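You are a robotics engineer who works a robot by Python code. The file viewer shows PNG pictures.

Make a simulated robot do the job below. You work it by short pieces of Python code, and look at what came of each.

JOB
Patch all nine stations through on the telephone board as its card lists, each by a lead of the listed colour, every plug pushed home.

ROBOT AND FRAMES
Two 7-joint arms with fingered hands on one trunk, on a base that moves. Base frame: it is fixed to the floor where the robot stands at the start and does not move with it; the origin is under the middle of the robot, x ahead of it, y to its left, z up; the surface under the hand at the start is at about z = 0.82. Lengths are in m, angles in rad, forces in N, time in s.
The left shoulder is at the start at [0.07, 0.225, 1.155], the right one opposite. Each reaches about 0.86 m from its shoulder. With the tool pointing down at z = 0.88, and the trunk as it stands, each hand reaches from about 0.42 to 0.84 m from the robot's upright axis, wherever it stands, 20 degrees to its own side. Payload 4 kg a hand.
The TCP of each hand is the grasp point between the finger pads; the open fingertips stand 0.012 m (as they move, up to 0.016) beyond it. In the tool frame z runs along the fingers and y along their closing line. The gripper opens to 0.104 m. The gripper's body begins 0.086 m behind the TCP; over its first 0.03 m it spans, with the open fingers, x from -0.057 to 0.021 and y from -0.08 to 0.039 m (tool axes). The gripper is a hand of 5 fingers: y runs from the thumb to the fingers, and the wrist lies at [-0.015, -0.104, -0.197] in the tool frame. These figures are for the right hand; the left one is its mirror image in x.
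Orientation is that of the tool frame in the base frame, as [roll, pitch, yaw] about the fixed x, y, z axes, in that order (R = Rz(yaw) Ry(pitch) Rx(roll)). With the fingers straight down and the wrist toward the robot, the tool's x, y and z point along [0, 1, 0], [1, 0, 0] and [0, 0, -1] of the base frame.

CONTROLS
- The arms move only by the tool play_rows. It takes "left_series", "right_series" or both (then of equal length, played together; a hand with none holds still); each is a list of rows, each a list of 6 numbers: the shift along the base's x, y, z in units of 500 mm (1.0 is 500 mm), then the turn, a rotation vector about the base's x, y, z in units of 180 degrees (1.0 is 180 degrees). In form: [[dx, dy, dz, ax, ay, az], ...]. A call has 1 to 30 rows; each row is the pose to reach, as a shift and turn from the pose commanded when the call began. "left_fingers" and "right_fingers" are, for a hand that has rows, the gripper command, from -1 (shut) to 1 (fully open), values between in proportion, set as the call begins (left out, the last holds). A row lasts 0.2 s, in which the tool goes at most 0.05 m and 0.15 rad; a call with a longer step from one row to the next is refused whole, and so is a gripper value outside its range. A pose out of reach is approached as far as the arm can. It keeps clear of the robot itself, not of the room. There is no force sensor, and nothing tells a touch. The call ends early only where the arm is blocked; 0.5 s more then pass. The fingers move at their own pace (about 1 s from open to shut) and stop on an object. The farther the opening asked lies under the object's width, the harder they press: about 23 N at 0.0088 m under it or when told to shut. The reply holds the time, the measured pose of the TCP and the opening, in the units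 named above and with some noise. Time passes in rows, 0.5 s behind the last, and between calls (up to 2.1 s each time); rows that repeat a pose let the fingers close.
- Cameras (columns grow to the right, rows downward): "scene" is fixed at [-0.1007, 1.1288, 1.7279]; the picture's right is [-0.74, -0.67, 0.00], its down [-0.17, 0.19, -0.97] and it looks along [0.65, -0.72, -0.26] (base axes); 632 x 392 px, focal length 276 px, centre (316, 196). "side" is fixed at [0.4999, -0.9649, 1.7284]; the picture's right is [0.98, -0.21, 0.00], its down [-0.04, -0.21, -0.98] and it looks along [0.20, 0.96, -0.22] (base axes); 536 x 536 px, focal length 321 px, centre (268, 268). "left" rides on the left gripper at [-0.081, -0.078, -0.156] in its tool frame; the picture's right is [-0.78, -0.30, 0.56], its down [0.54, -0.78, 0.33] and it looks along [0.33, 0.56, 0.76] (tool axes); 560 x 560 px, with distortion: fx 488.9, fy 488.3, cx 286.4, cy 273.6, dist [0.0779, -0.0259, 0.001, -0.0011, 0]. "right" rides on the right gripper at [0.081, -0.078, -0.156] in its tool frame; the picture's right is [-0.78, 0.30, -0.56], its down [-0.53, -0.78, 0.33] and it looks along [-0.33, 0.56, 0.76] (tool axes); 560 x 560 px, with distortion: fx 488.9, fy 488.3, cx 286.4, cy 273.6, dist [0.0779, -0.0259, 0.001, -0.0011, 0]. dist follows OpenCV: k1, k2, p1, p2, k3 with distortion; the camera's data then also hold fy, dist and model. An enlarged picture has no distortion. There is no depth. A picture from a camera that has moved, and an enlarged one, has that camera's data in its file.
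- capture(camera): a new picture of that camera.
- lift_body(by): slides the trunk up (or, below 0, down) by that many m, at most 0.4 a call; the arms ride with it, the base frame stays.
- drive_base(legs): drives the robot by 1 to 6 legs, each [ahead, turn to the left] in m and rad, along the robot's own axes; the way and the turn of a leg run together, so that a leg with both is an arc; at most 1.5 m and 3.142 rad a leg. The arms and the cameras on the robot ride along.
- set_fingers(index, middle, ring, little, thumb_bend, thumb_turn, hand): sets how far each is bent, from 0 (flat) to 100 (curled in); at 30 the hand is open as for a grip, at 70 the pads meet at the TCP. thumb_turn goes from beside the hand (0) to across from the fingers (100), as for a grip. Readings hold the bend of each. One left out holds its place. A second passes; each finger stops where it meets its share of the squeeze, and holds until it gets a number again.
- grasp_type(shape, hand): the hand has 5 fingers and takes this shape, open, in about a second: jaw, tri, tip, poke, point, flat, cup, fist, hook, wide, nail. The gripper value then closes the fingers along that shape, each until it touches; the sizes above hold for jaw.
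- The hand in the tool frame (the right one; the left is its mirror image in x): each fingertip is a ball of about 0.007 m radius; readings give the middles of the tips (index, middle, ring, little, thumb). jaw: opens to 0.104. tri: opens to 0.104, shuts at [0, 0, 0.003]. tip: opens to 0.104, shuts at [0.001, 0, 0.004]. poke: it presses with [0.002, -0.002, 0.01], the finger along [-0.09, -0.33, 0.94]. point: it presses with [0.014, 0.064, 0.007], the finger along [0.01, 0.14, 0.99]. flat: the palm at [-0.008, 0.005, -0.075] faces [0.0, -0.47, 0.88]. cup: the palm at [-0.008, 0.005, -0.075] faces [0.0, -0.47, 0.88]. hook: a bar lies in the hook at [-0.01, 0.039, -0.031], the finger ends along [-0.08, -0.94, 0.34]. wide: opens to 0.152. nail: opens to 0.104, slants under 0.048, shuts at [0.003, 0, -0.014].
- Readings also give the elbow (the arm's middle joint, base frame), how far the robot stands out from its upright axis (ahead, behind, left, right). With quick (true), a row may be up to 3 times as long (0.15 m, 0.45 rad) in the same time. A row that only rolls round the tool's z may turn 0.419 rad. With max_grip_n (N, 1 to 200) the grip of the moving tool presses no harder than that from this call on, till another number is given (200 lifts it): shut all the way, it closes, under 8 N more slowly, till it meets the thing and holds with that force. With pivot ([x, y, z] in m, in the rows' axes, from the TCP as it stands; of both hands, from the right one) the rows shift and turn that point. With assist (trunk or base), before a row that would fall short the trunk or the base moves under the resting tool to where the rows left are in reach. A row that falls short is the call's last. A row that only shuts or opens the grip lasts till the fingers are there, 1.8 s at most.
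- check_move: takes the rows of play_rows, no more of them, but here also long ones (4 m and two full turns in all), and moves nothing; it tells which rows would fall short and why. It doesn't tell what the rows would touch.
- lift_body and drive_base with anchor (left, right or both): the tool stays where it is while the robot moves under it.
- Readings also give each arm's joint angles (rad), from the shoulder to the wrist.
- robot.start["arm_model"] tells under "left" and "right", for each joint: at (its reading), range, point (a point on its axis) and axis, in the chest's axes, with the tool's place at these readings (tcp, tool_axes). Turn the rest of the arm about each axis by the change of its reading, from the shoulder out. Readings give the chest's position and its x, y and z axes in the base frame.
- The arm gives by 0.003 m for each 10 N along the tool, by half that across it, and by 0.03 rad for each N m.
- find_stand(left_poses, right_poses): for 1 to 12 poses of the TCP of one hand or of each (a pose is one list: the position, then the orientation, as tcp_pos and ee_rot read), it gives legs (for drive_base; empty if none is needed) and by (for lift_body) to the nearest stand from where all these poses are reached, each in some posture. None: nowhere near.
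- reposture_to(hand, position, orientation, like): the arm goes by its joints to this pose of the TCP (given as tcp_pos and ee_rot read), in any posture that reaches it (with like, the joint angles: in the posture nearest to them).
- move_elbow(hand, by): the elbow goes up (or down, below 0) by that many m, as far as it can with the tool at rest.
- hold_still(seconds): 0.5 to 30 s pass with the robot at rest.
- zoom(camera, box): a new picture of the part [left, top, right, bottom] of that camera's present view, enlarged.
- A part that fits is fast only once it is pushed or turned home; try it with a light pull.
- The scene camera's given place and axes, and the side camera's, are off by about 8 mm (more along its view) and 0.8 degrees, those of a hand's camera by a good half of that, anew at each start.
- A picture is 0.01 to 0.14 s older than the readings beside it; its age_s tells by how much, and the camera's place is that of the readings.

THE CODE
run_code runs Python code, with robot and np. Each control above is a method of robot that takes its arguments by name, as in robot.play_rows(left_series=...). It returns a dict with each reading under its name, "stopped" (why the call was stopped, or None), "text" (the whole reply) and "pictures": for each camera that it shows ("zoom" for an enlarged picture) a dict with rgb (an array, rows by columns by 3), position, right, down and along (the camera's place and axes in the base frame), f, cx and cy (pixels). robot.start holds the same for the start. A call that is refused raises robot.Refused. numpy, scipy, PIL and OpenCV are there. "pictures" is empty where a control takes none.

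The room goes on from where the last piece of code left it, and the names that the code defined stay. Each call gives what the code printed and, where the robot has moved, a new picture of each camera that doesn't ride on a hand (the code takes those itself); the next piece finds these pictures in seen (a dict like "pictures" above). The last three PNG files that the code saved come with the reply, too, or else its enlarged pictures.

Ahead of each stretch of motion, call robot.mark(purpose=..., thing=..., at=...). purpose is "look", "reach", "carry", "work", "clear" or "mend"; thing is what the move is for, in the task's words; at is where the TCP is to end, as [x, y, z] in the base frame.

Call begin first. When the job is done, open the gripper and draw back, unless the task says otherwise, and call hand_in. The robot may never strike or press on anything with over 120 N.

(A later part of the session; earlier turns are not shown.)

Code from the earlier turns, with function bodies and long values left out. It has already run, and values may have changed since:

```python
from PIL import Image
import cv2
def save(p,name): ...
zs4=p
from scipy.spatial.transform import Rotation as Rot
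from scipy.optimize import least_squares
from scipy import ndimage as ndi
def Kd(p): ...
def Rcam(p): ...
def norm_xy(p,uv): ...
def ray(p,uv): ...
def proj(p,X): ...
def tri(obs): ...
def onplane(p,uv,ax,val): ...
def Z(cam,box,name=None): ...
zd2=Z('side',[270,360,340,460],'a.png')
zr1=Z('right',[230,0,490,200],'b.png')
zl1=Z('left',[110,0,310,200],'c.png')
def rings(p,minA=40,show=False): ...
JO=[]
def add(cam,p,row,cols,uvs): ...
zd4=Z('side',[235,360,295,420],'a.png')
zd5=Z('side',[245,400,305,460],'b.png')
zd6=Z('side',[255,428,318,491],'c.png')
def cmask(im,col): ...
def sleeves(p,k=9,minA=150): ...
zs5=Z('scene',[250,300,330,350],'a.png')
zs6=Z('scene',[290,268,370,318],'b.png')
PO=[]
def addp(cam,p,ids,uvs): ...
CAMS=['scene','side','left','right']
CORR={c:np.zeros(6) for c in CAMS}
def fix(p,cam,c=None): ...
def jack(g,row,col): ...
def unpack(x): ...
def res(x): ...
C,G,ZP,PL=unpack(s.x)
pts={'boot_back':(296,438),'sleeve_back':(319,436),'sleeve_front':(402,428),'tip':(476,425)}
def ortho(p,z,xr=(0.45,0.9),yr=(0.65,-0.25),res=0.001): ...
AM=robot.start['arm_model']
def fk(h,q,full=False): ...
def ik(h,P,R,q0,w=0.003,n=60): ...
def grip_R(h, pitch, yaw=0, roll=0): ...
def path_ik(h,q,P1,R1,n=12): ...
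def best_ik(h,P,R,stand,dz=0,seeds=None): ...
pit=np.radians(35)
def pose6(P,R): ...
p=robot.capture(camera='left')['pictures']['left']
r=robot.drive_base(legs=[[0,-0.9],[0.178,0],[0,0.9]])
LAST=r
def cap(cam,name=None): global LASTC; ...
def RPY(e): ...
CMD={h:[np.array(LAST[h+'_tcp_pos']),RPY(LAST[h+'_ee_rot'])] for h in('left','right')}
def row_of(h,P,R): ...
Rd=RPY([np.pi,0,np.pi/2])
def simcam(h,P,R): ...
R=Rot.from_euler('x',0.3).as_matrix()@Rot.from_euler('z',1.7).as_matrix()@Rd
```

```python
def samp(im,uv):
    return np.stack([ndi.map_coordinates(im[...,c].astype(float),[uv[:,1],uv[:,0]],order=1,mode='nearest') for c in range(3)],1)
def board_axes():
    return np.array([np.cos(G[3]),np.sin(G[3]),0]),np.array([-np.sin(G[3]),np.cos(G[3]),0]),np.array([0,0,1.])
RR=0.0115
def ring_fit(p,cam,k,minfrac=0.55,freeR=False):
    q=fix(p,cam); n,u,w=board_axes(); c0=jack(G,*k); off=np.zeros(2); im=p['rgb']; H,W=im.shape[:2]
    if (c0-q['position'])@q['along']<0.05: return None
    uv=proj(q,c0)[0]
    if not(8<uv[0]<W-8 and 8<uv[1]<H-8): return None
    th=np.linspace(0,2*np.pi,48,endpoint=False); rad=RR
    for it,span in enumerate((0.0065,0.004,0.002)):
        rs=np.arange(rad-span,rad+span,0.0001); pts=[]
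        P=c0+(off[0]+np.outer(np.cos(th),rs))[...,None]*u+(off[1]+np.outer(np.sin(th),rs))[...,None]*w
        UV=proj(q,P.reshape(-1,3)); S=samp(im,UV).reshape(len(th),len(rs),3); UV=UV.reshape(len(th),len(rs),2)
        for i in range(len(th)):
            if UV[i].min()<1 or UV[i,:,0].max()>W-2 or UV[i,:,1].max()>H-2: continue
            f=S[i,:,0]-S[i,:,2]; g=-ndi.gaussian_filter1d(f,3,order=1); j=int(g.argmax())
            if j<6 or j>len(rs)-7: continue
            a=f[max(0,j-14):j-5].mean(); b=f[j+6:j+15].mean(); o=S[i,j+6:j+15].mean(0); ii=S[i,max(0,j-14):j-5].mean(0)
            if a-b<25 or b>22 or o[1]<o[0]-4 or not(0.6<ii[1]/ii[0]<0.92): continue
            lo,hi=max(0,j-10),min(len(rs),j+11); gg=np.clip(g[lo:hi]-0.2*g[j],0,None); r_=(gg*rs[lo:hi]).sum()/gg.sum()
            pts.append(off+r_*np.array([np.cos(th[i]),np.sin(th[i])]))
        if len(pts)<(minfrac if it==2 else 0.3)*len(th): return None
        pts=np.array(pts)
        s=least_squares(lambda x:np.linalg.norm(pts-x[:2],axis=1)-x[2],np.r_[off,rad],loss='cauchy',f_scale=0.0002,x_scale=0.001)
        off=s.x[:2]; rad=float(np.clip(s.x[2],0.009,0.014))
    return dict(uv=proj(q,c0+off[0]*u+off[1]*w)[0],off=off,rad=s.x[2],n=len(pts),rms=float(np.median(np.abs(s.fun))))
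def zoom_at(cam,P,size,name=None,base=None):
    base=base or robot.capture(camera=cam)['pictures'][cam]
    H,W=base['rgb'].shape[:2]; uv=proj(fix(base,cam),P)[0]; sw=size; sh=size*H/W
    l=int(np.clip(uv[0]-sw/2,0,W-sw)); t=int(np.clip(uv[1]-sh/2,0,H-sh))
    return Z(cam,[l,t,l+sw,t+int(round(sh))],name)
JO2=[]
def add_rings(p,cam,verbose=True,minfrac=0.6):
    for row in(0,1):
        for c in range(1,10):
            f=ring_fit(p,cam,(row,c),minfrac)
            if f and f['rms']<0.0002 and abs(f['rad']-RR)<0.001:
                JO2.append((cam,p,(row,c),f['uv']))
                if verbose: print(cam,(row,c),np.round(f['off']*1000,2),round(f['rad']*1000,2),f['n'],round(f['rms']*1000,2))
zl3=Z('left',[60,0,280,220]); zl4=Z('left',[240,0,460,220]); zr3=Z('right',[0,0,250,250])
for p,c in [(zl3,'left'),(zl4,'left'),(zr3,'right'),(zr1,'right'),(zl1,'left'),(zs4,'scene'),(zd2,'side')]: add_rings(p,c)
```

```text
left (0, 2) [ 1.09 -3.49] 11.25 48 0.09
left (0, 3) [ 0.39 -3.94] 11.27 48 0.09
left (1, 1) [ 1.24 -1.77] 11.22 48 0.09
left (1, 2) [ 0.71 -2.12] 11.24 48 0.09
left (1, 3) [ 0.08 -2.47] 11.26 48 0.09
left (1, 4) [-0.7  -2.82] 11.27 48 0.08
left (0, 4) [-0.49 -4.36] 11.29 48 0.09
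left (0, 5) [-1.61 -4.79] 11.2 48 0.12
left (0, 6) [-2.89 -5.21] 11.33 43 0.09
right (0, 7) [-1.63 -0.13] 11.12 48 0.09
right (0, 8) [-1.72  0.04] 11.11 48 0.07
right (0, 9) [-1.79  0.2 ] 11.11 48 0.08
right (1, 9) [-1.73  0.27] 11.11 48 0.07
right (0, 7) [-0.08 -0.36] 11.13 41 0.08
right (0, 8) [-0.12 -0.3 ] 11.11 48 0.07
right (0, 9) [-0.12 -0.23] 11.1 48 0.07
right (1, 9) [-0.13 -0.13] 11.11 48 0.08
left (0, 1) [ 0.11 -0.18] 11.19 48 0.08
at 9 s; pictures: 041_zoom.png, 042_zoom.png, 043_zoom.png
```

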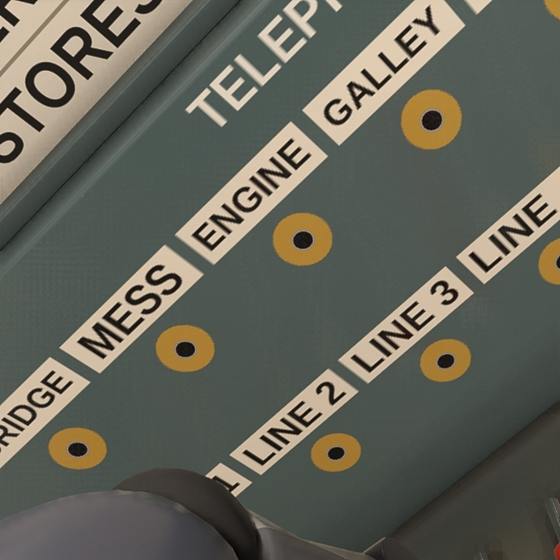

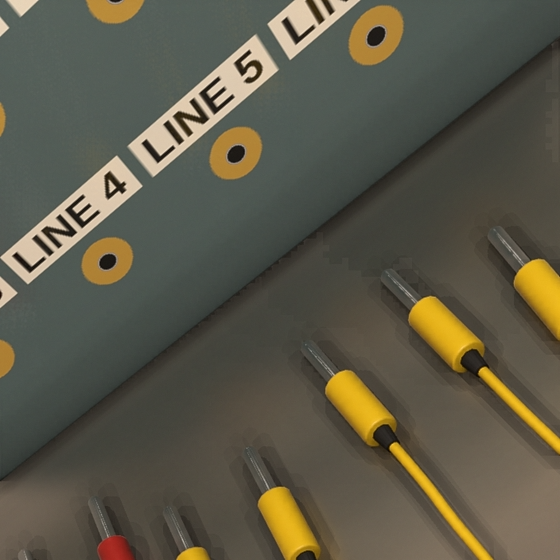

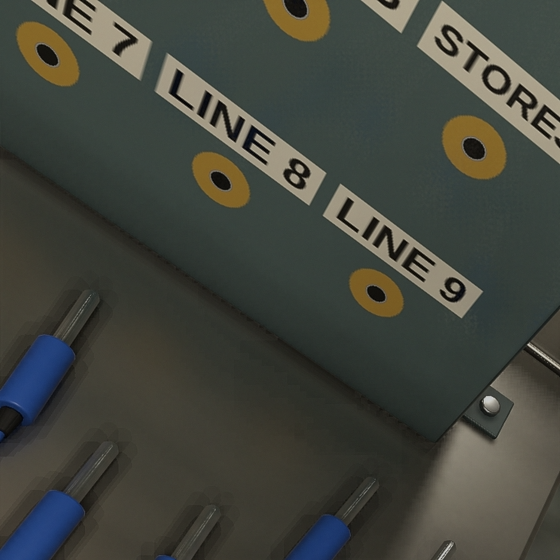

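```python
for i in range(3):
    p=cap('left'); print(p['position'],p['along'],LASTC['left_tcp_pos'],LASTC['left_ee_rot'])
JF=[o for o in JO if o[0] in('scene','side')]
def bundle(verbose=True,plugs=True):
    global G,ZP,PL
    # group by picture pose
    obs=JF+JO2; keys={}
    for cam,p,k,uv in obs:
        if cam in('left','right'): keys.setdefault((cam,)+tuple(np.round(p['position'],3)),len(keys))
    nk=len(keys)
    groups={}
    for cam,p,k,uv in obs: groups.setdefault(id(p),[cam,p,[],[]]); groups[id(p)][2].append(k); groups[id(p)][3].append(uv)
    pg={}
    for cam,p,i,uv in PO: pg.setdefault(id(p),[cam,p,[],[]]); pg[id(p)][2].append(i); pg[id(p)][3].append(uv)
    def res(x):
        C,g,zp,P=unpack(x); E=x[67:].reshape(-1,6); r=[]
        for cam,p,ks,uvs in groups.values():
            c=C[cam]+(E[keys[(cam,)+tuple(np.round(p['position'],3))]] if cam in('left','right') else 0)
            r.append(((proj(fix(p,cam,c),[jack(g,*k) for k in ks])-np.array(uvs))/0.35).ravel())
        for cam,p,ids,uvs in pg.values():
            r.append(((proj(fix(p,cam,C[cam]),np.c_[P[ids],np.full(len(ids),zp)])-np.array(uvs))/1.5).ravel())
        for c in CAMS:
            s=1 if c in('scene','side') else 0.55
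            r+= [C[c][:3]/(s*0.009),C[c][3:]/(s*np.array([0.005,0.005,0.008]))]
        r.append((E/np.array([3e-4]*3+[1e-4]*3)).ravel())
        return np.concatenate(r)
    x0=np.r_[np.concatenate([CORR[c] for c in CAMS]),G,ZP,PL.ravel(),np.zeros(6*nk)]
    s=least_squares(res,x0,x_scale=0.01,loss='soft_l1'); C,G,ZP,PL=unpack(s.x); CORR.update(C)
    sd=np.sqrt(np.diag(np.linalg.inv(s.jac.T@s.jac)))
    if verbose: print('cost',s.cost,len(s.fun),'max',np.abs(s.fun).max()); print(C); print('G',np.round(G,5).tolist(),sd[24:30],'ZP',ZP,sd[30])
bundle(); print(PL[8],PL[9])
chest=np.array(LAST['chest position']); Rch=np.array(LAST['chest axes']).T
q0=np.array(LAST['right_joint angles']); rg=np.array(AM['right']['range']); cands=[]
pts=np.array([jack(G,0,1),jack(G,0,9),jack(G,1,1),jack(G,1,9),[0.72,0.5,0.83],[0.72,-0.1,0.83]])
for yw in np.arange(0.3,1.6,0.2):
  for tilt in np.arange(0.2,1.3,0.2):
    for pt in(0,-0.3):
      P=np.array([0.66,-0.50,0.99]); R=Rot.from_euler('y',pt).as_matrix()@Rot.from_euler('x',tilt).as_matrix()@Rot.from_euler('z',yw).as_matrix()@Rd
      uv=proj(simcam('right',P,R),pts)
      if uv.min()<15 or uv.max()>545 or any((u>270 and v>175) or (u>190 and v>440) for u,v in uv): continue
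      q,e=path_ik('right',q0,Rch.T@(P-chest),Rch.T@R,8); m=np.minimum(q-rg[:,0],rg[:,1]-q)
      print(round(yw,1),round(tilt,1),pt,round(e,3),round(m.min(),2),m.argmin()+1,np.round(uv).astype(int).tolist(),simcam('right',P,R)['position'],fk('right',q,True)[2][3]+chest)
```

```text
Traceback (most recent call last):
  File "code18", line 3, in <module>
    p=cap('left'); print(p['position'],p['along'],LASTC['left_tcp_pos'],LASTC['left_ee_rot'])
                                                  ~~~~~^^^^^^^^^^^^^^^^
KeyError: 'left_tcp_pos'
at 9 s; pictures: none, as the robot has not moved
```

```python
for i in range(3):
    p=cap('left'); print(p['position'],p['along'],LASTC['text'])
JF=[o for o in JO if o[0] in('scene','side')]
def bundle(verbose=True,plugs=True):
    global G,ZP,PL
    obs=JF+JO2; keys={}
    for cam,p,k,uv in obs:
        if cam in('left','right'): keys.setdefault((cam,)+tuple(np.round(p['position'],3)),len(keys))
    nk=len(keys)
    groups={}
    for cam,p,k,uv in obs: groups.setdefault(id(p),[cam,p,[],[]]); groups[id(p)][2].append(k); groups[id(p)][3].append(uv)
    pg={}
    for cam,p,i,uv in PO: pg.setdefault(id(p),[cam,p,[],[]]); pg[id(p)][2].append(i); pg[id(p)][3].append(uv)
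    def res(x):
        C,g,zp,P=unpack(x); E=x[67:].reshape(-1,6); r=[]
        for cam,p,ks,uvs in groups.values():
            c=C[cam]+(E[keys[(cam,)+tuple(np.round(p['position'],3))]] if cam in('left','right') else 0)
            r.append(((proj(fix(p,cam,c),[jack(g,*k) for k in ks])-np.array(uvs))/0.35).ravel())
        for cam,p,ids,uvs in pg.values():
            r.append(((proj(fix(p,cam,C[cam]),np.c_[P[ids],np.full(len(ids),zp)])-np.array(uvs))/1.5).ravel())
        for c in CAMS:
            s=1 if c in('scene','side') else 0.55
            r+= [C[c][:3]/(s*0.009),C[c][3:]/(s*np.array([0.005,0.005,0.008]))]
        r.append((E/np.array([3e-4]*3+[1e-4]*3)).ravel())
        return np.concatenate(r)
    x0=np.r_[np.concatenate([CORR[c] for c in CAMS]),G,ZP,PL.ravel(),np.zeros(6*nk)]
    s=least_squares(res,x0,x_scale=0.01,loss='soft_l1'); C,G,ZP,PL=unpack(s.x); CORR.update(C)
    sd=np.sqrt(np.diag(np.linalg.inv(s.jac.T@s.jac)))
    if verbose: print('cost',s.cost,len(s.fun),'max',np.abs(s.fun).max()); print(C); print('G',np.round(G,5).tolist(),sd[24:30],'ZP',ZP,sd[30]); print(s.x[67:].reshape(-1,6)*1000)
bundle(); print(PL[8],PL[9])
chest=np.array(LAST['chest position']); Rch=np.array(LAST['chest axes']).T
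q0=np.array(LAST['right_joint angles']); rg=np.array(AM['right']['range']); cands=[]
pts=np.array([jack(G,0,1),jack(G,0,9),jack(G,1,1),jack(G,1,9),[0.72,0.5,0.83],[0.72,-0.1,0.83]])
for yw in np.arange(0.3,1.6,0.2):
  for tilt in np.arange(0.2,1.3,0.2):
    for pt in(0,-0.3):
      P=np.array([0.66,-0.50,0.99]); R=Rot.from_euler('y',pt).as_matrix()@Rot.from_euler('x',tilt).as_matrix()@Rot.from_euler('z',yw).as_matrix()@Rd
      uv=proj(simcam('right',P,R),pts)
      if uv.min()<15 or uv.max()>545 or any((u>270 and v>175) or (u>190 and v>440) for u,v in uv): continue
      q,e=path_ik('right',q0,Rch.T@(P-chest),Rch.T@R,8); m=np.minimum(q-rg[:,0],rg[:,1]-q)
      print(round(yw,1),round(tilt,1),pt,round(e,3),round(m.min(),2),m.argmin()+1,np.round(uv).astype(int).tolist(),simcam('right',P,R)['position'],fk('right',q,True)[2][3]+chest)
```

```text
[0.4064 0.1821 1.2177] [ 0.5545  0.3368 -0.761 ] taken
[0.4064 0.1821 1.2177] [ 0.5545  0.3368 -0.761 ] taken
[0.4064 0.1821 1.2177] [ 0.5545  0.3368 -0.761 ] taken
cost 41.174834476034384 254 max 7.081643269946646
{'scene': array([ 0.0013,  0.0002,  0.0006, -0.0104, -0.0019, -0.    ]), 'side': array([-0.0007,  0.0002,  0.0074, -0.0071,  0.0033, -0.0106]), 'left': array([ 0.0031, -0.0008, -0.0027, -0.0007, -0.0033,  0.0098]), 'right': array([ 0.0033,  0.0035,  0.0118, -0.0003,  0.0024, -0.0074])}
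G [0.84663, 0.20188, 0.88079, 0.0042, 0.06592, 0.08484] [0.004  0.0025 0.0036 0.002  0.0001 0.0002] ZP 0.829797890727486 0.0035934231239866748
[[ 2.1245 -2.1079 -0.1674 -0.0841 -0.0706 -0.0259]
 [-0.0804 -0.2761 -0.0425 -0.0586  0.0246 -0.0053]
 [ 0.2006  0.2108  0.058   0.0439 -0.0446 -0.0008]
 [ 0.0451  0.1849  0.0896  0.0335 -0.0105  0.0027]]
[0.7465 0.2162] [0.7512 0.1757]
0.9 1.2 0 0.205 0.59 7 [[85, 320], [201, 362], [83, 281], [198, 299], [16, 351], [114, 434]] [ 0.5495 -0.6477  1.0373] [ 0.2605 -0.6857  1.2106]
1.1 0.6 0 0.237 0.36 7 [[159, 71], [243, 191], [172, 29], [268, 131], [87, 68], [141, 220]] [ 0.5536 -0.6131  1.1002] [ 0.2562 -0.6877  1.2336]
1.1 0.6 -0.3 0.178 0.18 7 [[133, 88], [202, 218], [156, 53], [241, 167], [58, 63], [93, 219]] [ 0.5258 -0.6131  1.0638] [ 0.2483 -0.6892  1.2248]
1.1 0.8 0 0.215 0.29 7 [[138, 163], [227, 256], [147, 124], [246, 197], [69, 166], [128, 292]] [ 0.5536 -0.6328  1.0755] [ 0.252  -0.688   1.2163]
1.1 0.8 -0.3 0.204 0.0 7 [[114, 180], [188, 286], [134, 147], [223, 233], [41, 165], [81, 296]] [ 0.5331 -0.6328  1.0402] [ 0.258  -0.686   1.2077]
1.1 1.0 0 0.219 0.28 7 [[122, 249], [217, 321], [129, 212], [230, 261], [53, 260], [119, 366]] [ 0.5536 -0.6471  1.0474] [ 0.2706 -0.6815  1.1964]
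1.1 1.0 -0.3 0.0 0.32 6 [[99, 268], [180, 356], [117, 234], [211, 299], [26, 261], [70, 375]] [ 0.5414 -0.6471  1.0134] [ 0.3815 -0.6228  1.1783]
1.1 1.2 0 0.0 0.16 6 [[110, 336], [212, 390], [115, 298], [220, 326], [40, 355], [114, 446]] [ 0.5536 -0.6556  1.0171] [ 0.4026 -0.5954  1.1478]
1.3 0.8 -0.3 0.194 0.16 7 [[163, 207], [213, 312], [187, 179], [255, 265], [99, 184], [109, 302]] [ 0.5454 -0.647   1.0286] [ 0.3029 -0.6689  1.1844]
1.3 1.0 0 0.248 0.16 7 [[158, 273], [234, 351], [171, 238], [257, 293], [92, 273], [132, 378]] [ 0.5619 -0.6582  1.0302] [ 0.2586 -0.6846  1.1963]
1.3 1.0 -0.3 0.0 0.14 6 [[132, 288], [193, 380], [156, 258], [232, 328], [67, 271], [84, 378]] [ 0.5544 -0.6582  0.9994] [ 0.4019 -0.6018  1.1641]
1.3 1.2 0 0.004 0.01 5 [[130, 355], [218, 420], [143, 319], [237, 356], [61, 363], [111, 458]] [ 0.5619 -0.663   0.9979] [ 0.4064 -0.5681  1.1024]
1.3 1.2 -0.3 0.078 0.27 5 [[104, 374], [176, 456], [128, 340], [214, 394], [33, 363], [59, 462]] [ 0.564  -0.663   0.9686] [ 0.3481 -0.6466  1.1839]
1.5 1.0 -0.3 0.002 0.02 6 [[161, 311], [201, 407], [188, 286], [249, 360], [103, 285], [96, 383]] [ 0.5707 -0.6681  0.9882] [ 0.4099 -0.5844  1.1388]
1.5 1.2 -0.3 0.08 0.17 5 [[117, 392], [171, 482], [147, 362], [219, 425], [53, 370], [55, 464]] [ 0.5807 -0.6697  0.9558] [ 0.3566 -0.6404  1.179 ]
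at 9 s; pictures: none, as the robot has not moved
```

```python
from scipy.spatial.transform import Slerp
def path(h,wps,vmax=0.042,wmax=0.13,blend=0.03,n=None,ease=True):
    """smooth path through waypoints [(P,R)], corners rounded; returns list of (P,R)"""
    Ps=[CMD[h][0]]+[np.array(w[0],float) for w in wps]; Rs=[CMD[h][1]]+[w[1] for w in wps]
    seg=[max(np.linalg.norm(Ps[i+1]-Ps[i]),np.linalg.norm(Rot.from_matrix(Rs[i+1]@Rs[i].T).as_rotvec())*vmax/wmax,1e-6) for i in range(len(wps))]
    S=np.r_[0,np.cumsum(seg)]; sl=Slerp(S,Rot.from_matrix(Rs)); Pa=np.array(Ps)
    lin=lambda s:np.array([np.interp(s,S,Pa[:,k]) for k in range(3)])
    def at(s):
        b=min(blend,s,S[-1]-s)
        return np.mean([lin(s+d) for d in np.linspace(-b,b,9)],0), sl(np.clip(s,0,S[-1])).as_matrix()
    if n is None: n=int(np.ceil(S[-1]/vmax))+(1 if ease else 0)
    w=np.ones(n)
    if ease and n>=3: w[0]=0.6; w[-1]=0.4
    ss=np.cumsum(w)/w.sum()*S[-1]
    return [at(s) for s in ss]
def rows(h,pl): return [row_of(h,P,R) for P,R in pl]
def gval(w): return float(np.clip(2*w/0.104-1,-1,1))
LOG=[]
def play(left=None,right=None,lf=None,**kw):
    global LAST
    a=dict(kw)
    if left is not None: a['left_series']=rows('left',left)
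    if right is not None: a['right_series']=rows('right',right)
    if lf is not None: a['left_fingers']=lf
    r=robot.play_rows(**a); LAST=r
    if left is not None: CMD['left']=[left[-1][0].copy(),left[-1][1].copy()]
    if right is not None: CMD['right']=[right[-1][0].copy(),right[-1][1].copy()]
    P=np.array(r['left_tcp_pos']); R=RPY(r['left_ee_rot'])
    print('t',r['time_s'],'stopped',r['stopped'],'tcp',P,'err mm',np.round((P-CMD['left'][0])*1000,1),'mrad',np.round(Rot.from_matrix(R@CMD['left'][1].T).as_rotvec()*1000),'w',r['left_grip_width'],'q',np.round(r['left_joint angles'],2).tolist(),'chest z',r['chest position'][2])
    if r['stopped']: print(r['text'])
    LOG.append(r); return r
for yw,tilt,pt in [(1.1,0.8,-0.3),(1.1,0.9,-0.2),(1.0,0.9,-0.2),(1.1,1.0,-0.1),(1.0,1.0,0)]:
    P=np.array([0.68,-0.50,1.11]); R=Rot.from_euler('y',pt).as_matrix()@Rot.from_euler('x',tilt).as_matrix()@Rot.from_euler('z',yw).as_matrix()@Rd
    c=simcam('right',P,R); print(yw,tilt,pt,c['position'],np.round(proj(c,pts)).astype(int).tolist(),robot.check_move(right_series=[row_of('right',P,R)])['text'].split('\n')[0])
```

```text
1.1 0.8 -0.3 [ 0.5531 -0.6328  1.1602] [[76, 222], [127, 354], [97, 189], [162, 302], [1, 209], [6, 378]] right hand would fall short: row 1 (row 1: joint 7 at its end (1 is at the shoulder); short by 0.158 m and 0.646 rad; another posture of the arm reaches the last pose; with assist the robot looks for a place from which the rows are in reach)
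1.1 0.9 -0.2 [ 0.5615 -0.6406  1.1593] [[83, 265], [146, 387], [99, 230], [173, 330], [9, 262], [29, 425]] right hand would fall short: row 1 (row 1: joint 7 at its end (1 is at the shoulder); short by 0.167 m and 0.681 rad; another posture of the arm reaches the last pose; with assist the robot looks for a place from which the rows are in reach)
1.0 0.9 -0.2 [ 0.5573 -0.6339  1.167 ] [[63, 258], [140, 378], [76, 221], [163, 320], [-14, 261], [26, 427]] right hand would fall short: row 1 (row 1: joint 7 at its end (1 is at the shoulder); short by 0.16 m and 0.611 rad; another posture of the arm reaches the last pose; with assist the robot looks for a place from which the rows are in reach)
1.1 1.0 -0.1 [ 0.5684 -0.6471  1.1565] [[90, 305], [165, 416], [101, 269], [184, 356], [17, 313], [52, 470]] right hand would fall short: row 1 (row 1: joint 7 at its end (1 is at the shoulder); short by 0.169 m and 0.698 rad; another posture of the arm reaches the last pose; with assist the robot looks for a place from which the rows are in reach)
1.0 1.0 0 [ 0.571  -0.6413  1.1765] [[87, 292], [180, 392], [90, 254], [189, 333], [16, 310], [82, 461]] right hand would fall short: row 1 (row 1: joint 7 at its end (1 is at the shoulder); short by 0.161 m and 0.628 rad; another posture of the arm reaches the last pose; with assist the robot looks for a place from which the rows are in reach)
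at 9 s; pictures: scene, side
```

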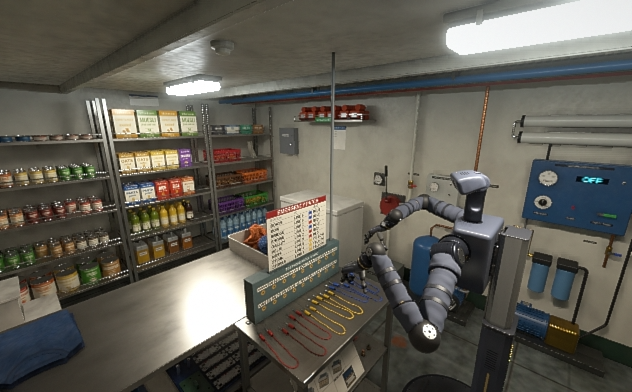

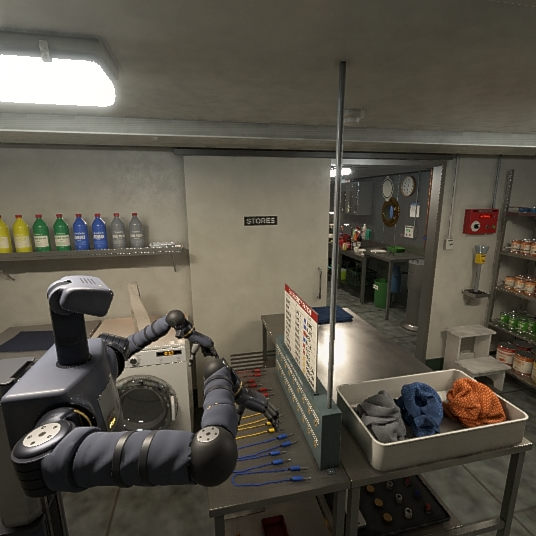

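```python
Pp=np.array([0.68,-0.50,1.10]); Rp=Rot.from_euler('y',-0.1).as_matrix()@Rot.from_euler('x',0.85).as_matrix()@Rot.from_euler('z',1.2).as_matrix()@Rd
c=simcam('right',Pp,Rp); print(c['position'],np.round(proj(c,pts)).astype(int).tolist())
rng=np.random.default_rng(0); sols=[]
for i in range(40):
    q,e=ik('right',Rch.T@(Pp-chest),Rch.T@Rp,np.clip(q0+rng.normal(0,0.8,7),rg[:,0],rg[:,1]))
    if e<1e-3: sols.append((np.abs(q-q0).max(),q))
sols.sort(key=lambda s:s[0])
for d,q in sols[:8]: print(round(d,2),np.round(q,2),fk('right',q,True)[2][3]+chest)
print(q0)
```

```text
[ 0.5707 -0.6438  1.1603] [[122, 245], [178, 364], [137, 211], [204, 310], [54, 241], [67, 395]]
2.85 [ 1.86  0.96 -2.56  0.93  0.55  1.56  1.29] [ 0.3775 -0.6294  1.2767]
3.02 [ 1.69  1.05 -2.16  0.93 -2.85 -1.51 -1.73] [ 0.3615 -0.6432  1.2477]
3.02 [ 1.7   1.05 -2.17  0.93 -2.85 -1.51 -1.73] [ 0.3619 -0.6429  1.2484]
3.03 [ 1.72  1.04 -2.22  0.93 -2.82 -1.51 -1.75] [ 0.3635 -0.6417  1.252 ]
3.03 [ 1.74  1.03 -2.26  0.93 -2.8  -1.52 -1.76] [ 0.3647 -0.6407  1.2546]
3.04 [ 1.79  1.01 -2.38  0.93 -2.72 -1.53 -1.79] [ 0.3691 -0.637   1.2634]
3.05 [ 1.79  1.   -2.39  0.93 -2.71 -1.53 -1.8 ] [ 0.3696 -0.6366  1.2642]
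3.06 [ 1.83  0.98 -2.47  0.93 -2.66 -1.55 -1.82] [ 0.3731 -0.6335  1.2702]
[ 1.696  0.393 -1.632  1.948 -2.115  1.513 -1.557]
at 9 s; pictures: none, as the robot has not moved
```

```python
from scipy.optimize import minimize
def park_eval(q):
    p,R,jp,_=fk('right',q,True); P=Rch@p+chest; R=Rch@R; c=simcam('right',P,R)
    Xc=(pts[:4]-c['position'])@Rcam(c); uv=Xc[:,:2]/np.maximum(Xc[:,2:],0.05)*489+[286,274]
    tips=np.array([[0.006,0.059,0.003],[0,-0.06,0.002],[-0.043,0.057,-0.019]])@R.T+P
    return P,R,c,uv,tips,jp@Rch.T+chest
def pc(q,region):
    P,R,c,uv,tips,jp=park_eval(q); v=lambda x:np.sum(np.clip(x,0,None)**2)
    pen=v((30-uv)/100)+v((uv-530)/100)
    pen+= v((uv[:,1]-160)/100) if region==0 else v((uv[:,0]-250)/100)+v((uv[:,1]-420)/100)
    pen+=v((tips[:,1]+0.40)/0.05)+v((0.47-c['position'][0])/0.1)+v((c['position'][2]-1.22)/0.1)+v((1.13-c['position'][2])/0.1)
    pen+=v((rg[:,0]+0.15-q)*5)+v((q-rg[:,1]+0.15)*5)
    return np.sum((q-q0)**2)*0.02+pen*3
for region in(0,1):
    best=None
    for i in range(6):
        s=minimize(pc,q0+rng.normal(0,0.5,7),args=(region,),method='BFGS',options=dict(maxiter=80))
        if best is None or s.fun<best.fun: best=s
    P,R,c,uv,tips,jp=park_eval(best.x); print(region,best.fun,np.round(best.x,2),P,c['position'],np.round(uv).tolist(),jp[3],jp[5],np.linalg.norm(Rot.from_matrix(R@CMD['right'][1].T).as_rotvec()))
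    globals()['qpark%d'%region]=best.x
```

```text
0 0.1031834682747796 [ 1.38  0.89 -0.85  0.73 -0.96  1.25 -0.41] [ 0.8578 -0.567   1.2296] [ 0.7643 -0.7312  1.206 ] [[473.0, 124.0], [421.0, 30.0], [481.0, 160.0], [434.0, 91.0]] [ 0.4045 -0.6097  1.2074] [ 0.6904 -0.706   1.2814] 2.9510094995414122
1 0.055789587983625516 [ 1.28  0.88 -1.03  1.07 -1.04  1.31 -1.34] [ 0.7868 -0.4034  1.1318] [ 0.8161 -0.5706  1.2181] [[162.0, 385.0], [230.0, 265.0], [137.0, 420.0], [193.0, 315.0]] [ 0.4034 -0.6062  1.1816] [ 0.7099 -0.5891  1.2298] 2.145387731841853
at 9 s; pictures: none, as the robot has not moved
```

```python
PIT=np.radians(35)
tgt=np.array([0.742,0.216,0.885])
pl=path('left',[(tgt,grip_R('left',PIT,0.08))]); n=len(pl)
pr=path('right',[((0.48,-0.52,1.06),CMD['right'][1])],n=n)
print(n,robot.check_move(left_series=rows('left',pl),right_series=rows('right',pr))['text'].split('\n')[0])
robot.mark(purpose='reach',thing='yellow lead for MESS, first plug',at=tgt.tolist())
r=play(left=pl,right=pr,lf=gval(0.027)); print(r['left_fingertips'],r['left_bend'])
h3=cap('left','a.png')
zoom_at('side',tgt,90,'b.png');
```

```text
15 every row is in reach
t 12.8 stopped None tcp [0.7423 0.2177 0.886 ] err mm [0.3 1.7 1. ] mrad [-1. -5. -2.] w 0.028 q [0.46, 0.34, -0.34, 1.56, -0.35, -1.59, 2.04] chest z 1.2328
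[[-0.0005, 0.0194, 0.004], [0.0091, -0.0039, -0.0479], [0.0254, -0.0063, -0.0556], [0.0359, -0.0079, -0.0615], [-0.0004, -0.0214, 0.0026]] [59.0, 93.0, 95.0, 96.0, 59.0, 100.0]
at 13 s; pictures: scene, side, a.png, b.png
```

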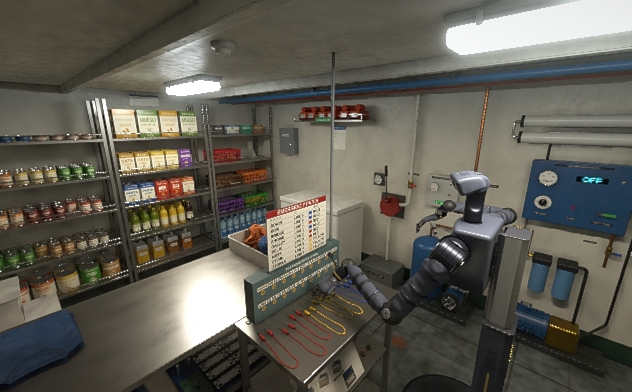

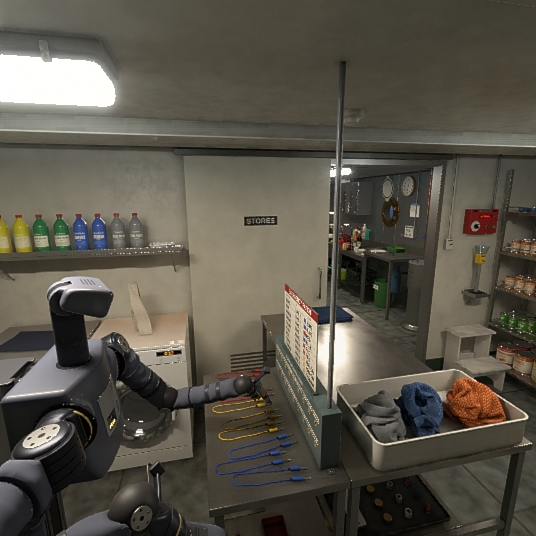

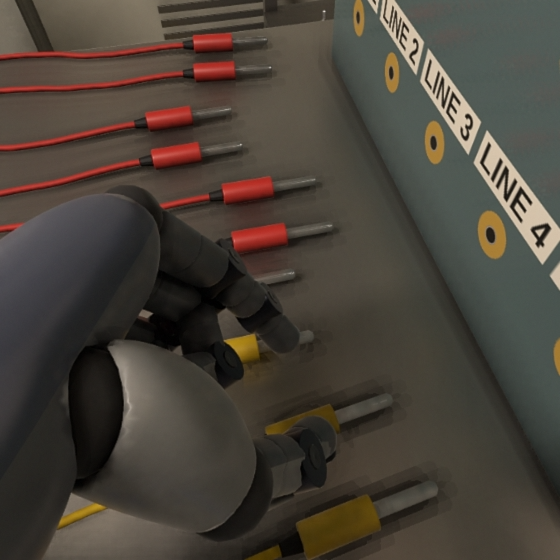

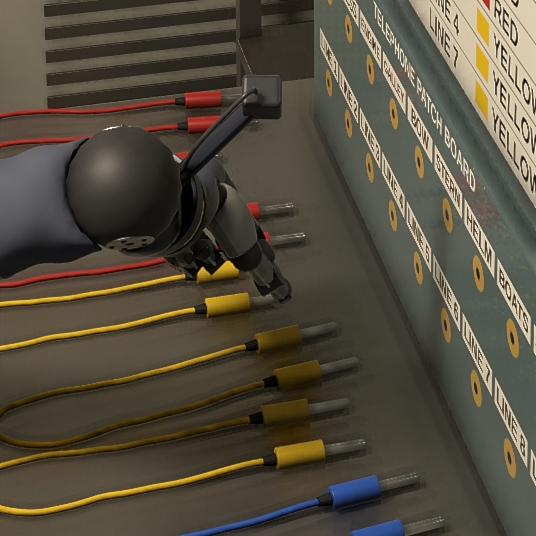

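```python
zl5=Z('left',[330,0,560,270],'a.png'); zl6=Z('left',[140,20,360,260],'b.png'); zl7=Z('left',[250,340,470,560],'c.png')
add_rings(zl5,'left'); print(LAST['left_elbow'])
for o in sleeves(zl6,25): print(o,onplane(fix(zl6,'left'),o[1:3],2,ZP))
print(PL[:10])
```

```text
left (0, 1) [ 4.1  -0.29] 11.39 31 0.08
left (0, 2) [2.99 0.02] 11.26 48 0.07
left (0, 3) [2.28 0.38] 11.21 48 0.06
left (0, 4) [1.88 0.73] 11.18 48 0.06
[0.3354, 0.1919, 0.9626]
('r', 192.8, 50.4, 3469, 88.8, 38.2) [0.7496 0.5533 0.8298]
('r', 195.9, 115.3, 3954, 94.9, 40.7) [0.7452 0.5125 0.8298]
('r', 89.6, 225.8, 4554, 105.1, 42.5) [0.705  0.4606 0.8298]
('r', 105.2, 311.8, 5357, 113.0, 46.6) [0.7062 0.4196 0.8298]
('r', 273.1, 393.6, 5880, 118.6, 48.8) [0.748  0.3759 0.8298]
('r', 301.1, 507.3, 7090, 127.5, 54.6) [0.748  0.3345 0.8298]
('r', 305.1, 550.8, 561, 30.8, 18.2) [0.7464 0.3207 0.8298]
[[0.7514 0.5521]
 [0.7475 0.5101]
 [0.7073 0.4591]
 [0.7083 0.4181]
 [0.7496 0.3745]
 [0.749  0.3339]
 [0.7185 0.3036]
 [0.7183 0.2627]
 [0.7465 0.2162]
 [0.7512 0.1757]]
at 13 s; pictures: a.png, b.png, c.png
```

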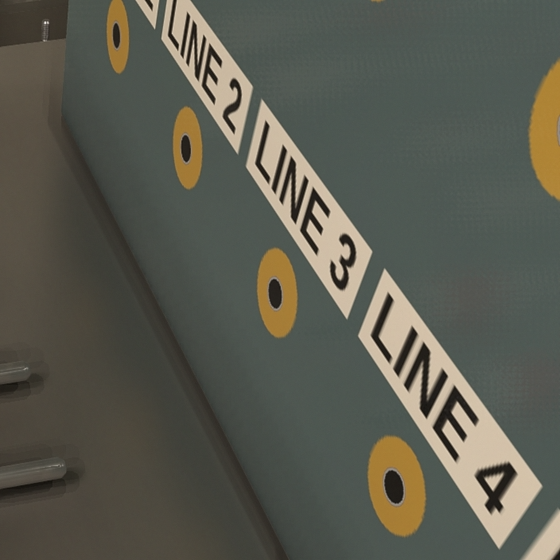

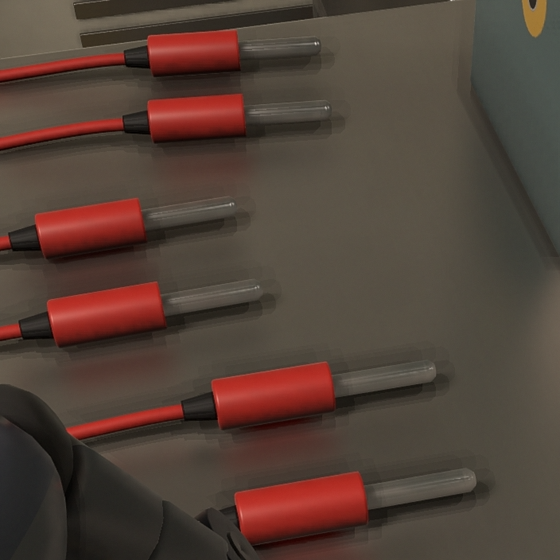

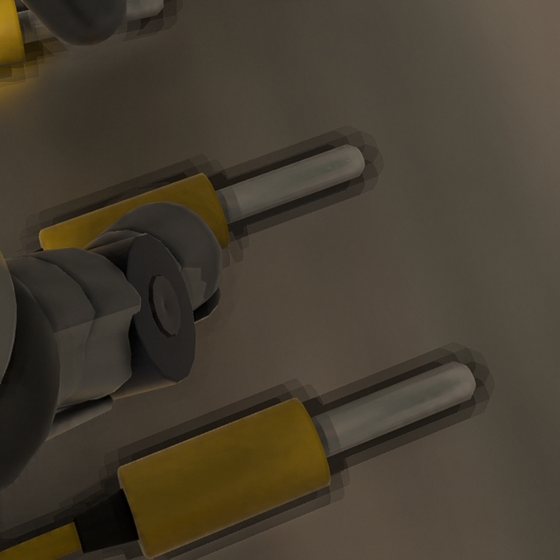

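```python
DIM=dict(L=0.032,R=0.0078,Lp=0.028,Rp=0.0036)
def axis_of(yaw,el): return np.array([np.cos(yaw)*np.cos(el),np.sin(yaw)*np.cos(el),np.sin(el)])
def sil(q,c,a,D=None,pin=True):
    """3D silhouette points, outward 3D normals, kinds"""
    D=D or DIM; v=q['position']-c; s0=v@a; vp=v-s0*a; d=np.linalg.norm(vp); e1=vp/d; e2=np.cross(a,e1)
    P=[];N=[];K=[]
    for R_,ss,kind in [(D['R'],np.linspace(-D['L']/2+0.002,D['L']/2-0.002,16),0)]+([(D['Rp'],np.linspace(D['L']/2+0.005,D['L']/2+D['Lp']-0.005,14),1)] if pin else []):
        ph=np.arccos(R_/d)
        for sg in(1,-1):
            n=np.cos(ph)*e1+sg*np.sin(ph)*e2
            for s in ss: P.append(c+s*a+R_*n);N.append(n);K.append(kind)
    for sg in(1,-1):
        # camera beyond this end: the end face shows and its far rim is the outline; else the near rim
        far=(s0*sg>D['L']/2)
        for t in (np.r_[np.linspace(-1.0,-0.62,3),np.linspace(0.62,1.0,3)] if far else np.linspace(-1.0,1.0,9)):
            n=(-e1 if far else e1)*np.cos(t)+e2*np.sin(t); P.append(c+sg*D['L']/2*a+(D['R']-0.0003)*n);N.append(sg*a);K.append(2)
    if pin:
        tc=c+(D['L']/2+D['Lp']-D['Rp'])*a; vv=q['position']-tc; vv/=np.linalg.norm(vv); f=a-(a@vv)*vv; f/=np.linalg.norm(f); g=np.cross(vv,f)
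        for t in(-0.3,0,0.3): n=np.cos(t)*f+np.sin(t)*g; P.append(tc+D['Rp']*n);N.append(n);K.append(3)
    return np.array(P),np.array(N),np.array(K)
def chroma(S,col):
    R_,G_,B_=S[...,0],S[...,1],S[...,2]
    return {'r':R_-(G_+B_)/2,'y':(R_+G_)/2-B_,'b':B_-(R_+G_)/2}[col]
def find_edges(q,c,a,col,span,D=None,pin=True):
    P,N,K=sil(q,c,a,D,pin); uv=proj(q,P); n2=proj(q,P+N*1e-3)-uv; sc=np.linalg.norm(n2,axis=1); n2/=sc[:,None]
    ppm=q['f']/((c-q['position'])@q['along'])*1e-3
    sp=max(span*ppm,2.5)+3; ts=np.arange(-sp,sp+0.01,0.25); UV=uv[:,None]+ts[None,:,None]*n2[:,None]
    H,W=q['rgb'].shape[:2]; ok=(UV.min((1,2))>0)&(UV[...,0].max(1)<W-1)&(UV[...,1].max(1)<H-1)
    S=samp(q['rgb'],UV.reshape(-1,2)).reshape(len(P),len(ts),3); out=np.full(len(P),np.nan)
    for i in np.nonzero(ok)[0]:
        if K[i] in(0,2):
            f=chroma(S[i],col); g=-ndi.gaussian_filter1d(f,3.5,order=1); g[:10]=0;g[-10:]=0; j=g.argmax()
            fi,fo=f[max(j-12,0):max(j-6,1)].mean(),f[j+7:j+13].mean(); ins=S[i,max(j-12,0):max(j-6,1)].mean(0)
            if fi-fo<12 or fi/(ins.max()+1)<0.3 or fo>0.65*fi: continue
        else:
            g=np.linalg.norm(ndi.gaussian_filter1d(S[i],3.5,order=1,axis=0),axis=1); g=g*np.exp(-0.5*(ts/sp/0.8)**2); g[:10]=0;g[-10:]=0; j=g.argmax()
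            if g[j]<0.5: continue
        if j<=10 or j>=len(ts)-11: continue
        den=g[j-1]-2*g[j]+g[j+1]; out[i]=ts[j]+(0.25*0.5*(g[j-1]-g[j+1])/den if den<0 else 0)
    return uv+out[:,None]*n2,n2,K,~np.isnan(out),ppm
def fit_plug(qs,c0,yaw0,el0,col,sig=(0.01,0.01,0.01,0.3,0.3),spans=(4,2,1,0.6),pin=True,freeD=False,show=None,verbose=True):
    x0=np.r_[c0,yaw0,el0]; sig=np.array(sig,float); keys=['L','R','Lp','Rp']
    if freeD: x0=np.r_[x0,[DIM[k] for k in keys]]; sig=np.r_[sig,[0.003]*4]
    x=x0.copy(); getD=lambda x:dict(zip(keys,x[5:])) if freeD else DIM
    for it,span in enumerate(spans):
        usepin=pin and span<=2
        E=[find_edges(q,x[:3],axis_of(*x[3:5]),col,span,getD(x),usepin) for q in qs]
        def res(x):
            r=[]
            for q,(e,n2,K,ok,ppm) in zip(qs,E):
                P,_,K2=sil(q,x[:3],axis_of(*x[3:5]),getD(x),usepin)
                if len(P)!=len(e): P=np.resize(P,e.shape[:1]+(3,))
                r.append((((proj(q,P)-np.nan_to_num(e))*n2).sum(1)/(max(0.35,0.06*ppm)*max(1,span))*np.where(K%2==1,0.6,1))[ok])
            return np.concatenate(r+[(x-x0)/sig])
        s=least_squares(res,x,x_scale=np.r_[[1e-3]*3,0.03,0.03,[1e-3]*(len(x)-5)],loss='cauchy',max_nfev=30); x=s.x
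    sd=np.sqrt(np.diag(np.linalg.pinv(s.jac.T@s.jac)))
    if verbose: print('plug',x[:3],'yaw %.3f el %.3f'%tuple(x[3:5]),'sd mm',np.round(sd[:3]*1000,2),np.round(sd[3:5],3),'n',[int(e[3].sum()) for e in E],'inl',int((np.abs(s.fun[:-len(x)])<2).sum()),x[5:]*1000 if freeD else '')
    if show:
        tiles=[]
        for q,(e,n2,K,ok,ppm) in zip(qs,E):
            P,_,_=sil(q,x[:3],axis_of(*x[3:5]),getD(x)); uv=proj(q,P); cc=uv.mean(0); hw=max(np.abs(uv-cc).max()*1.35,30); k=250/hw
            im=cv2.warpAffine(q['rgb'],np.array([[k,0,250-k*cc[0]],[0,k,250-k*cc[1]]]),(500,500),flags=cv2.INTER_CUBIC)
            im=(255*(im/255.)**0.7).astype(np.uint8)
            for u in uv: cv2.circle(im,tuple(np.round((u-cc)*k+250).astype(int)),1,(0,255,0),-1)
            for u in e[ok]: cv2.circle(im,tuple(np.round((u-cc)*k+250).astype(int)),1,(255,0,255),-1)
            tiles.append(im)
        Image.fromarray(np.hstack(tiles)).save(show)
    return x
q6=fix(zl6,'left'); q7=fix(zl7,'left')
for i in (2,3,4): fit_plug([q6],np.r_[PL[i],ZP],0,0,'r',sig=(0.01,0.01,0.0001,0.3,0.001),freeD=True,show='a.png')
fit_plug([q7],np.r_[PL[9],ZP],0.08,0,'y',sig=(0.01,0.01,0.0001,0.3,0.001),freeD=True,show='b.png')
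```

```text
plug [0.7054 0.4601 0.8298] yaw 0.010 el 0.000 sd mm [0.04 0.15 0.1 ] [0. 0.] n [76] inl 71 [31.9592  6.2308 28.1466  3.1573]
plug [0.7066 0.4193 0.8298] yaw 0.004 el 0.000 sd mm [0.04 0.13 0.1 ] [0.003 0.001] n [78] inl 67 [31.9413  6.1407 29.3926  3.1488]
plug [0.7479 0.3757 0.8298] yaw -0.018 el 0.000 sd mm [0.03 0.11 0.1 ] [0.002 0.001] n [77] inl 66 [31.9783  6.3901 27.7497  3.105 ]
code25:9: RuntimeWarning: invalid value encountered in arccos
  ph=np.arccos(R_/d)
plug [0.7512 0.1767 0.8298] yaw 0.124 el 0.000 sd mm [0.03 0.02 0.1 ] [0.001 0.001] n [77] inl 75 [31.2168  6.9003 29.8779  3.1419]
at 13 s; pictures: a.png, b.png
```

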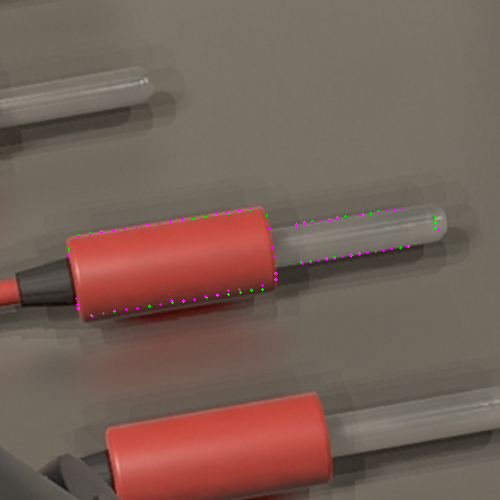

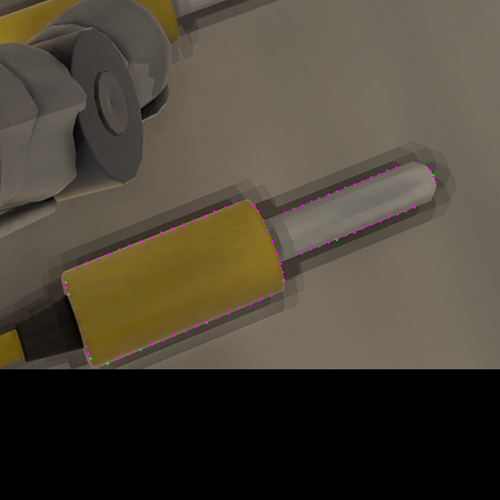

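```python
DIM=dict(L=0.032,R=0.007,Lp=0.030,Rp=0.003175)
def chroma(S,col):
    R_,G_,B_=S[...,0],S[...,1],S[...,2]
    c={'r':R_-(G_+B_)/2,'y':(R_+G_)/2-B_,'b':B_-(R_+G_)/2}[col]
    return 100*c/(S.max(-1)+12)
def find_edges(q,c,a,col,span,D=None,pin=True):
    P,N,K=sil(q,c,a,D,pin); uv=proj(q,P); n2=proj(q,P+N*1e-3)-uv; sc=np.linalg.norm(n2,axis=1); n2/=sc[:,None]
    ppm=q['f']/((c-q['position'])@q['along'])*1e-3
    sp=max(span*ppm,2.0)+3; ts=np.arange(-sp,sp+0.01,0.25); UV=uv[:,None]+ts[None,:,None]*n2[:,None]
    H,W=q['rgb'].shape[:2]; ok=(UV.min((1,2))>0)&(UV[...,0].max(1)<W-1)&(UV[...,1].max(1)<H-1)
    S=samp(q['rgb'],np.nan_to_num(UV.reshape(-1,2))).reshape(len(P),len(ts),3); out=np.full(len(P),np.nan)
    for i in np.nonzero(ok)[0]:
        if K[i] in(0,2):
            f=chroma(S[i],col); g=-ndi.gaussian_filter1d(f,3.5,order=1); g[:10]=0;g[-10:]=0; j=g.argmax()
            fi,fo=f[max(j-12,0):max(j-6,1)].mean(),f[j+7:j+13].mean()
            if fi-fo<13 or fi<24 or fo>0.7*fi: continue
        else:
            g=np.linalg.norm(ndi.gaussian_filter1d(S[i],3.5,order=1,axis=0),axis=1); g=g*np.exp(-0.5*(ts/sp/0.8)**2); g[:10]=0;g[-10:]=0; j=g.argmax()
            if g[j]<0.5: continue
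        if j<=10 or j>=len(ts)-11: continue
        den=g[j-1]-2*g[j]+g[j+1]; out[i]=ts[j]+(0.25*0.5*(g[j-1]-g[j+1])/den if den<0 else 0)
    return uv+out[:,None]*n2,n2,K,~np.isnan(out),ppm
COL='rrrrrryyyyyybbbbbb'
import warnings; warnings.filterwarnings('ignore')
zl8=Z('left',[230,340,450,560])
PO_old=PO; PO=[]; YAW=np.zeros(18)
zl9=zl4
for cam,p,ids in [('side',zd4,range(0,10)),('side',zd5,[10,11]),('side',zd6,range(12,18)),('scene',zs5,range(0,8)),('scene',zs6,range(8,18)),('left',zl6,range(0,5)),('left',zl7,[9]),('left',zl4,[8,9])]:
    q=fix(p,cam)
    for i in ids:
        x=fit_plug([q],np.r_[PL[i],ZP],0.03,0,COL[i],sig=(0.01,0.01,0.0001,0.3,0.001),verbose=False,pin=(cam=='left'),show='a.png' if (cam,i)==('side',8) else 'b.png' if (cam,i)==('left',4) else None)
        PO.append((cam,p,i,proj(q,x[:3])[0])); print(cam,i,np.round((x[:2]-PL[i])*1000,1),round(x[3],3),end=' | ')
        if cam=='side': YAW[i]=x[3]
JO2_all=list(JO2); JO2=[o for o in JO2 if o[1] is not zl1 and o[1] is not zr1]
print(); bundle(); print(PL)
```

```text
side 0 [-0.3 -2.4] -0.124 | side 1 [-0.8 -1.3] -0.109 | side 2 [-0.9 -1.6] 0.055 | side 3 [-0.9 -1.4] 0.038 | side 4 [-1.2 -1.9] -0.011 | side 5 [-0.9 -2. ] -0.008 | side 6 [-0.7 -1.2] 0.021 | side 7 [-0.3 -1.4] 0.005 | side 8 [-0.4 -1.3] 0.126 | side 9 [-0.3 -1.3] 0.117 | side 10 [-0.5 -1.3] 0.036 | side 11 [-0.4 -1.3] 0.018 | side 12 [-1.  -1.8] 0.111 | side 13 [-0.9 -1.9] 0.106 | side 14 [-0.6 -1.6] -0.008 | side 15 [-0.6 -1.6] 0.005 | side 16 [-0.5 -1.2] -0.121 | side 17 [-0.5 -1. ] -0.121 | scene 0 [-1.5  0.2] -0.117 | scene 1 [-2.4  1.5] -0.13 | scene 2 [-2.4  1.4] 0.015 | scene 3 [-2.1  1.2] 0.001 | scene 4 [-2.5  1.6] -0.009 | scene 5 [-2.1  1. ] -0.006 | scene 6 [-1.9  1. ] 0.005 | scene 7 [-1.4  0.9] 0.0 | scene 8 [-1.3  1. ] 0.121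 | scene 9 [-1.2  0.8] 0.122 | scene 10 [-1.4  0.8] 0.019 | scene 11 [-1.3  1. ] 0.026 | scene 12 [-2.   1.2] 0.107 | scene 13 [-2.   1.3] 0.094 | scene 14 [-1.8  1.2] 0.006 | scene 15 [-1.7  1.4] -0.011 | scene 16 [-1.4  1.8] -0.123 | scene 17 [-1.4  1.7] -0.153 | left 0 [-1.5  0.3] -0.1 | left 1 [-2.1  0.8] -0.101 | left 2 [-1.9  0.1] 0.037 | left 3 [-1.6  0.6] 0.023 | left 4 [-1.8  0.8] -0.002 | left 9 [0.4 1.7] 0.118 | left 8 [-4.  -0.2] 0.116 | left 9 [-3.8 -0.5] 0.125 | 
cost 14.687083852149929 236 max 2.2857223106563973
{'scene': array([ 0.0008, -0.0064, -0.0006, -0.0012, -0.0009,  0.0056]), 'side': array([-0.0027, -0.0049,  0.0061, -0.0034,  0.0008, -0.0038]), 'left': array([ 0.0024, -0.0013, -0.0051, -0.0027, -0.0033,  0.0101]), 'right': array([ 0.0034, -0.0011,  0.0066, -0.0011, -0.0008, -0.007 ])}
G [0.84417, 0.20406, 0.88243, 0.01022, 0.06549, 0.08445] [0.0013 0.0011 0.0031 0.0025 0.0001 0.0002] ZP 0.8303362657544658 0.003174822760714763
[[-0.0721 -0.022  -0.1191  0.003   0.0059 -0.0042]
 [ 0.0103 -0.0039  0.0146 -0.0013 -0.001  -0.0019]
 [-0.0569  0.041   0.0922  0.003   0.0275  0.0148]]
[[ 0.7472  0.5508]
 [ 0.7429  0.51  ]
 [ 0.7031  0.4586]
 [ 0.7044  0.418 ]
 [ 0.7456  0.3749]
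 [ 0.7456  0.3344]
 [ 0.7154  0.3044]
 [ 0.7159  0.2636]
 [ 0.744   0.218 ]
 [ 0.7493  0.1773]
 [ 0.7327  0.1413]
 [ 0.7337  0.1007]
 [ 0.7603  0.0594]
 [ 0.7649  0.0191]
 [ 0.7144 -0.0142]
 [ 0.7148 -0.0549]
 [ 0.7657 -0.0933]
 [ 0.761  -0.1336]]
at 13 s; pictures: a.png, b.png
```

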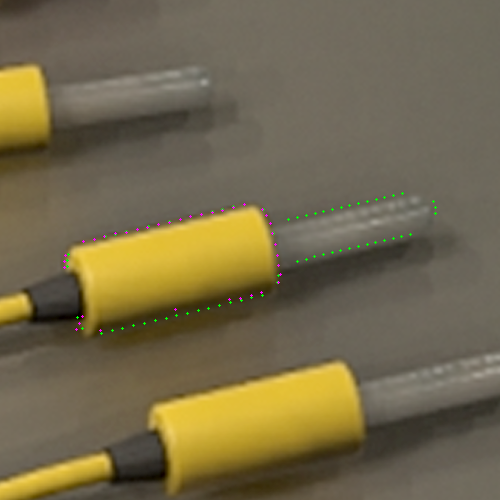

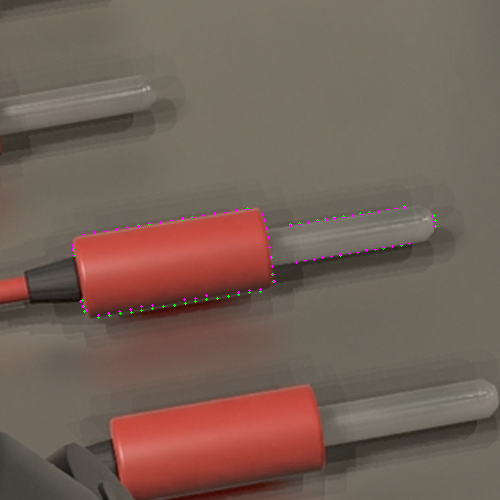

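```python
def tips_world(r=None):
    r=r or LAST; P=np.array(r['left_tcp_pos']); R=RPY(r['left_ee_rot']); return np.array(r['left_fingertips'])@R.T+P
def draw_ball(im,q,c,rad=0.007,col=(0,255,0)):
    v=c-q['position']; v/=np.linalg.norm(v); e1=np.cross(v,[0,0,1]); e1/=np.linalg.norm(e1); e2=np.cross(v,e1)
    for u in proj(q,[c+rad*(np.cos(t)*e1+np.sin(t)*e2) for t in np.linspace(0,6.283,40)]): cv2.circle(im,tuple(np.round(u).astype(int)),1,col,-1)
def gam(im,g=0.6): return (255*(im/255.)**g).astype(np.uint8)
T=tips_world(); ims=[]
for cam,sz in [('left',180),('side',24),('scene',30)]:
    p=zoom_at(cam,T[[0,4]].mean(0),sz); q=fix(p,cam); im=gam(p['rgb'],0.5)
    for t in T[[0,4]]: draw_ball(im,q,t)
    Image.fromarray(im).save({'left':'a.png','side':'b.png','scene':'c.png'}[cam]); print(cam,proj(q,T[[0,4]]),q['f']/((T[0]-q['position'])@q['along'])/1000,'px/mm')
    globals()['tip_'+cam]=p
```

```text
left [[233.241  139.6455]
 [334.1192 448.4529]] 7.872371667146501 px/mm
side [[260.2882 239.8753]
 [300.781  327.6324]] 3.7110032306247516 px/mm
scene [[289.6334 236.3187]
 [370.7472 174.1833]] 3.1588040473692156 px/mm
at 13 s; pictures: a.png, b.png, c.png
```

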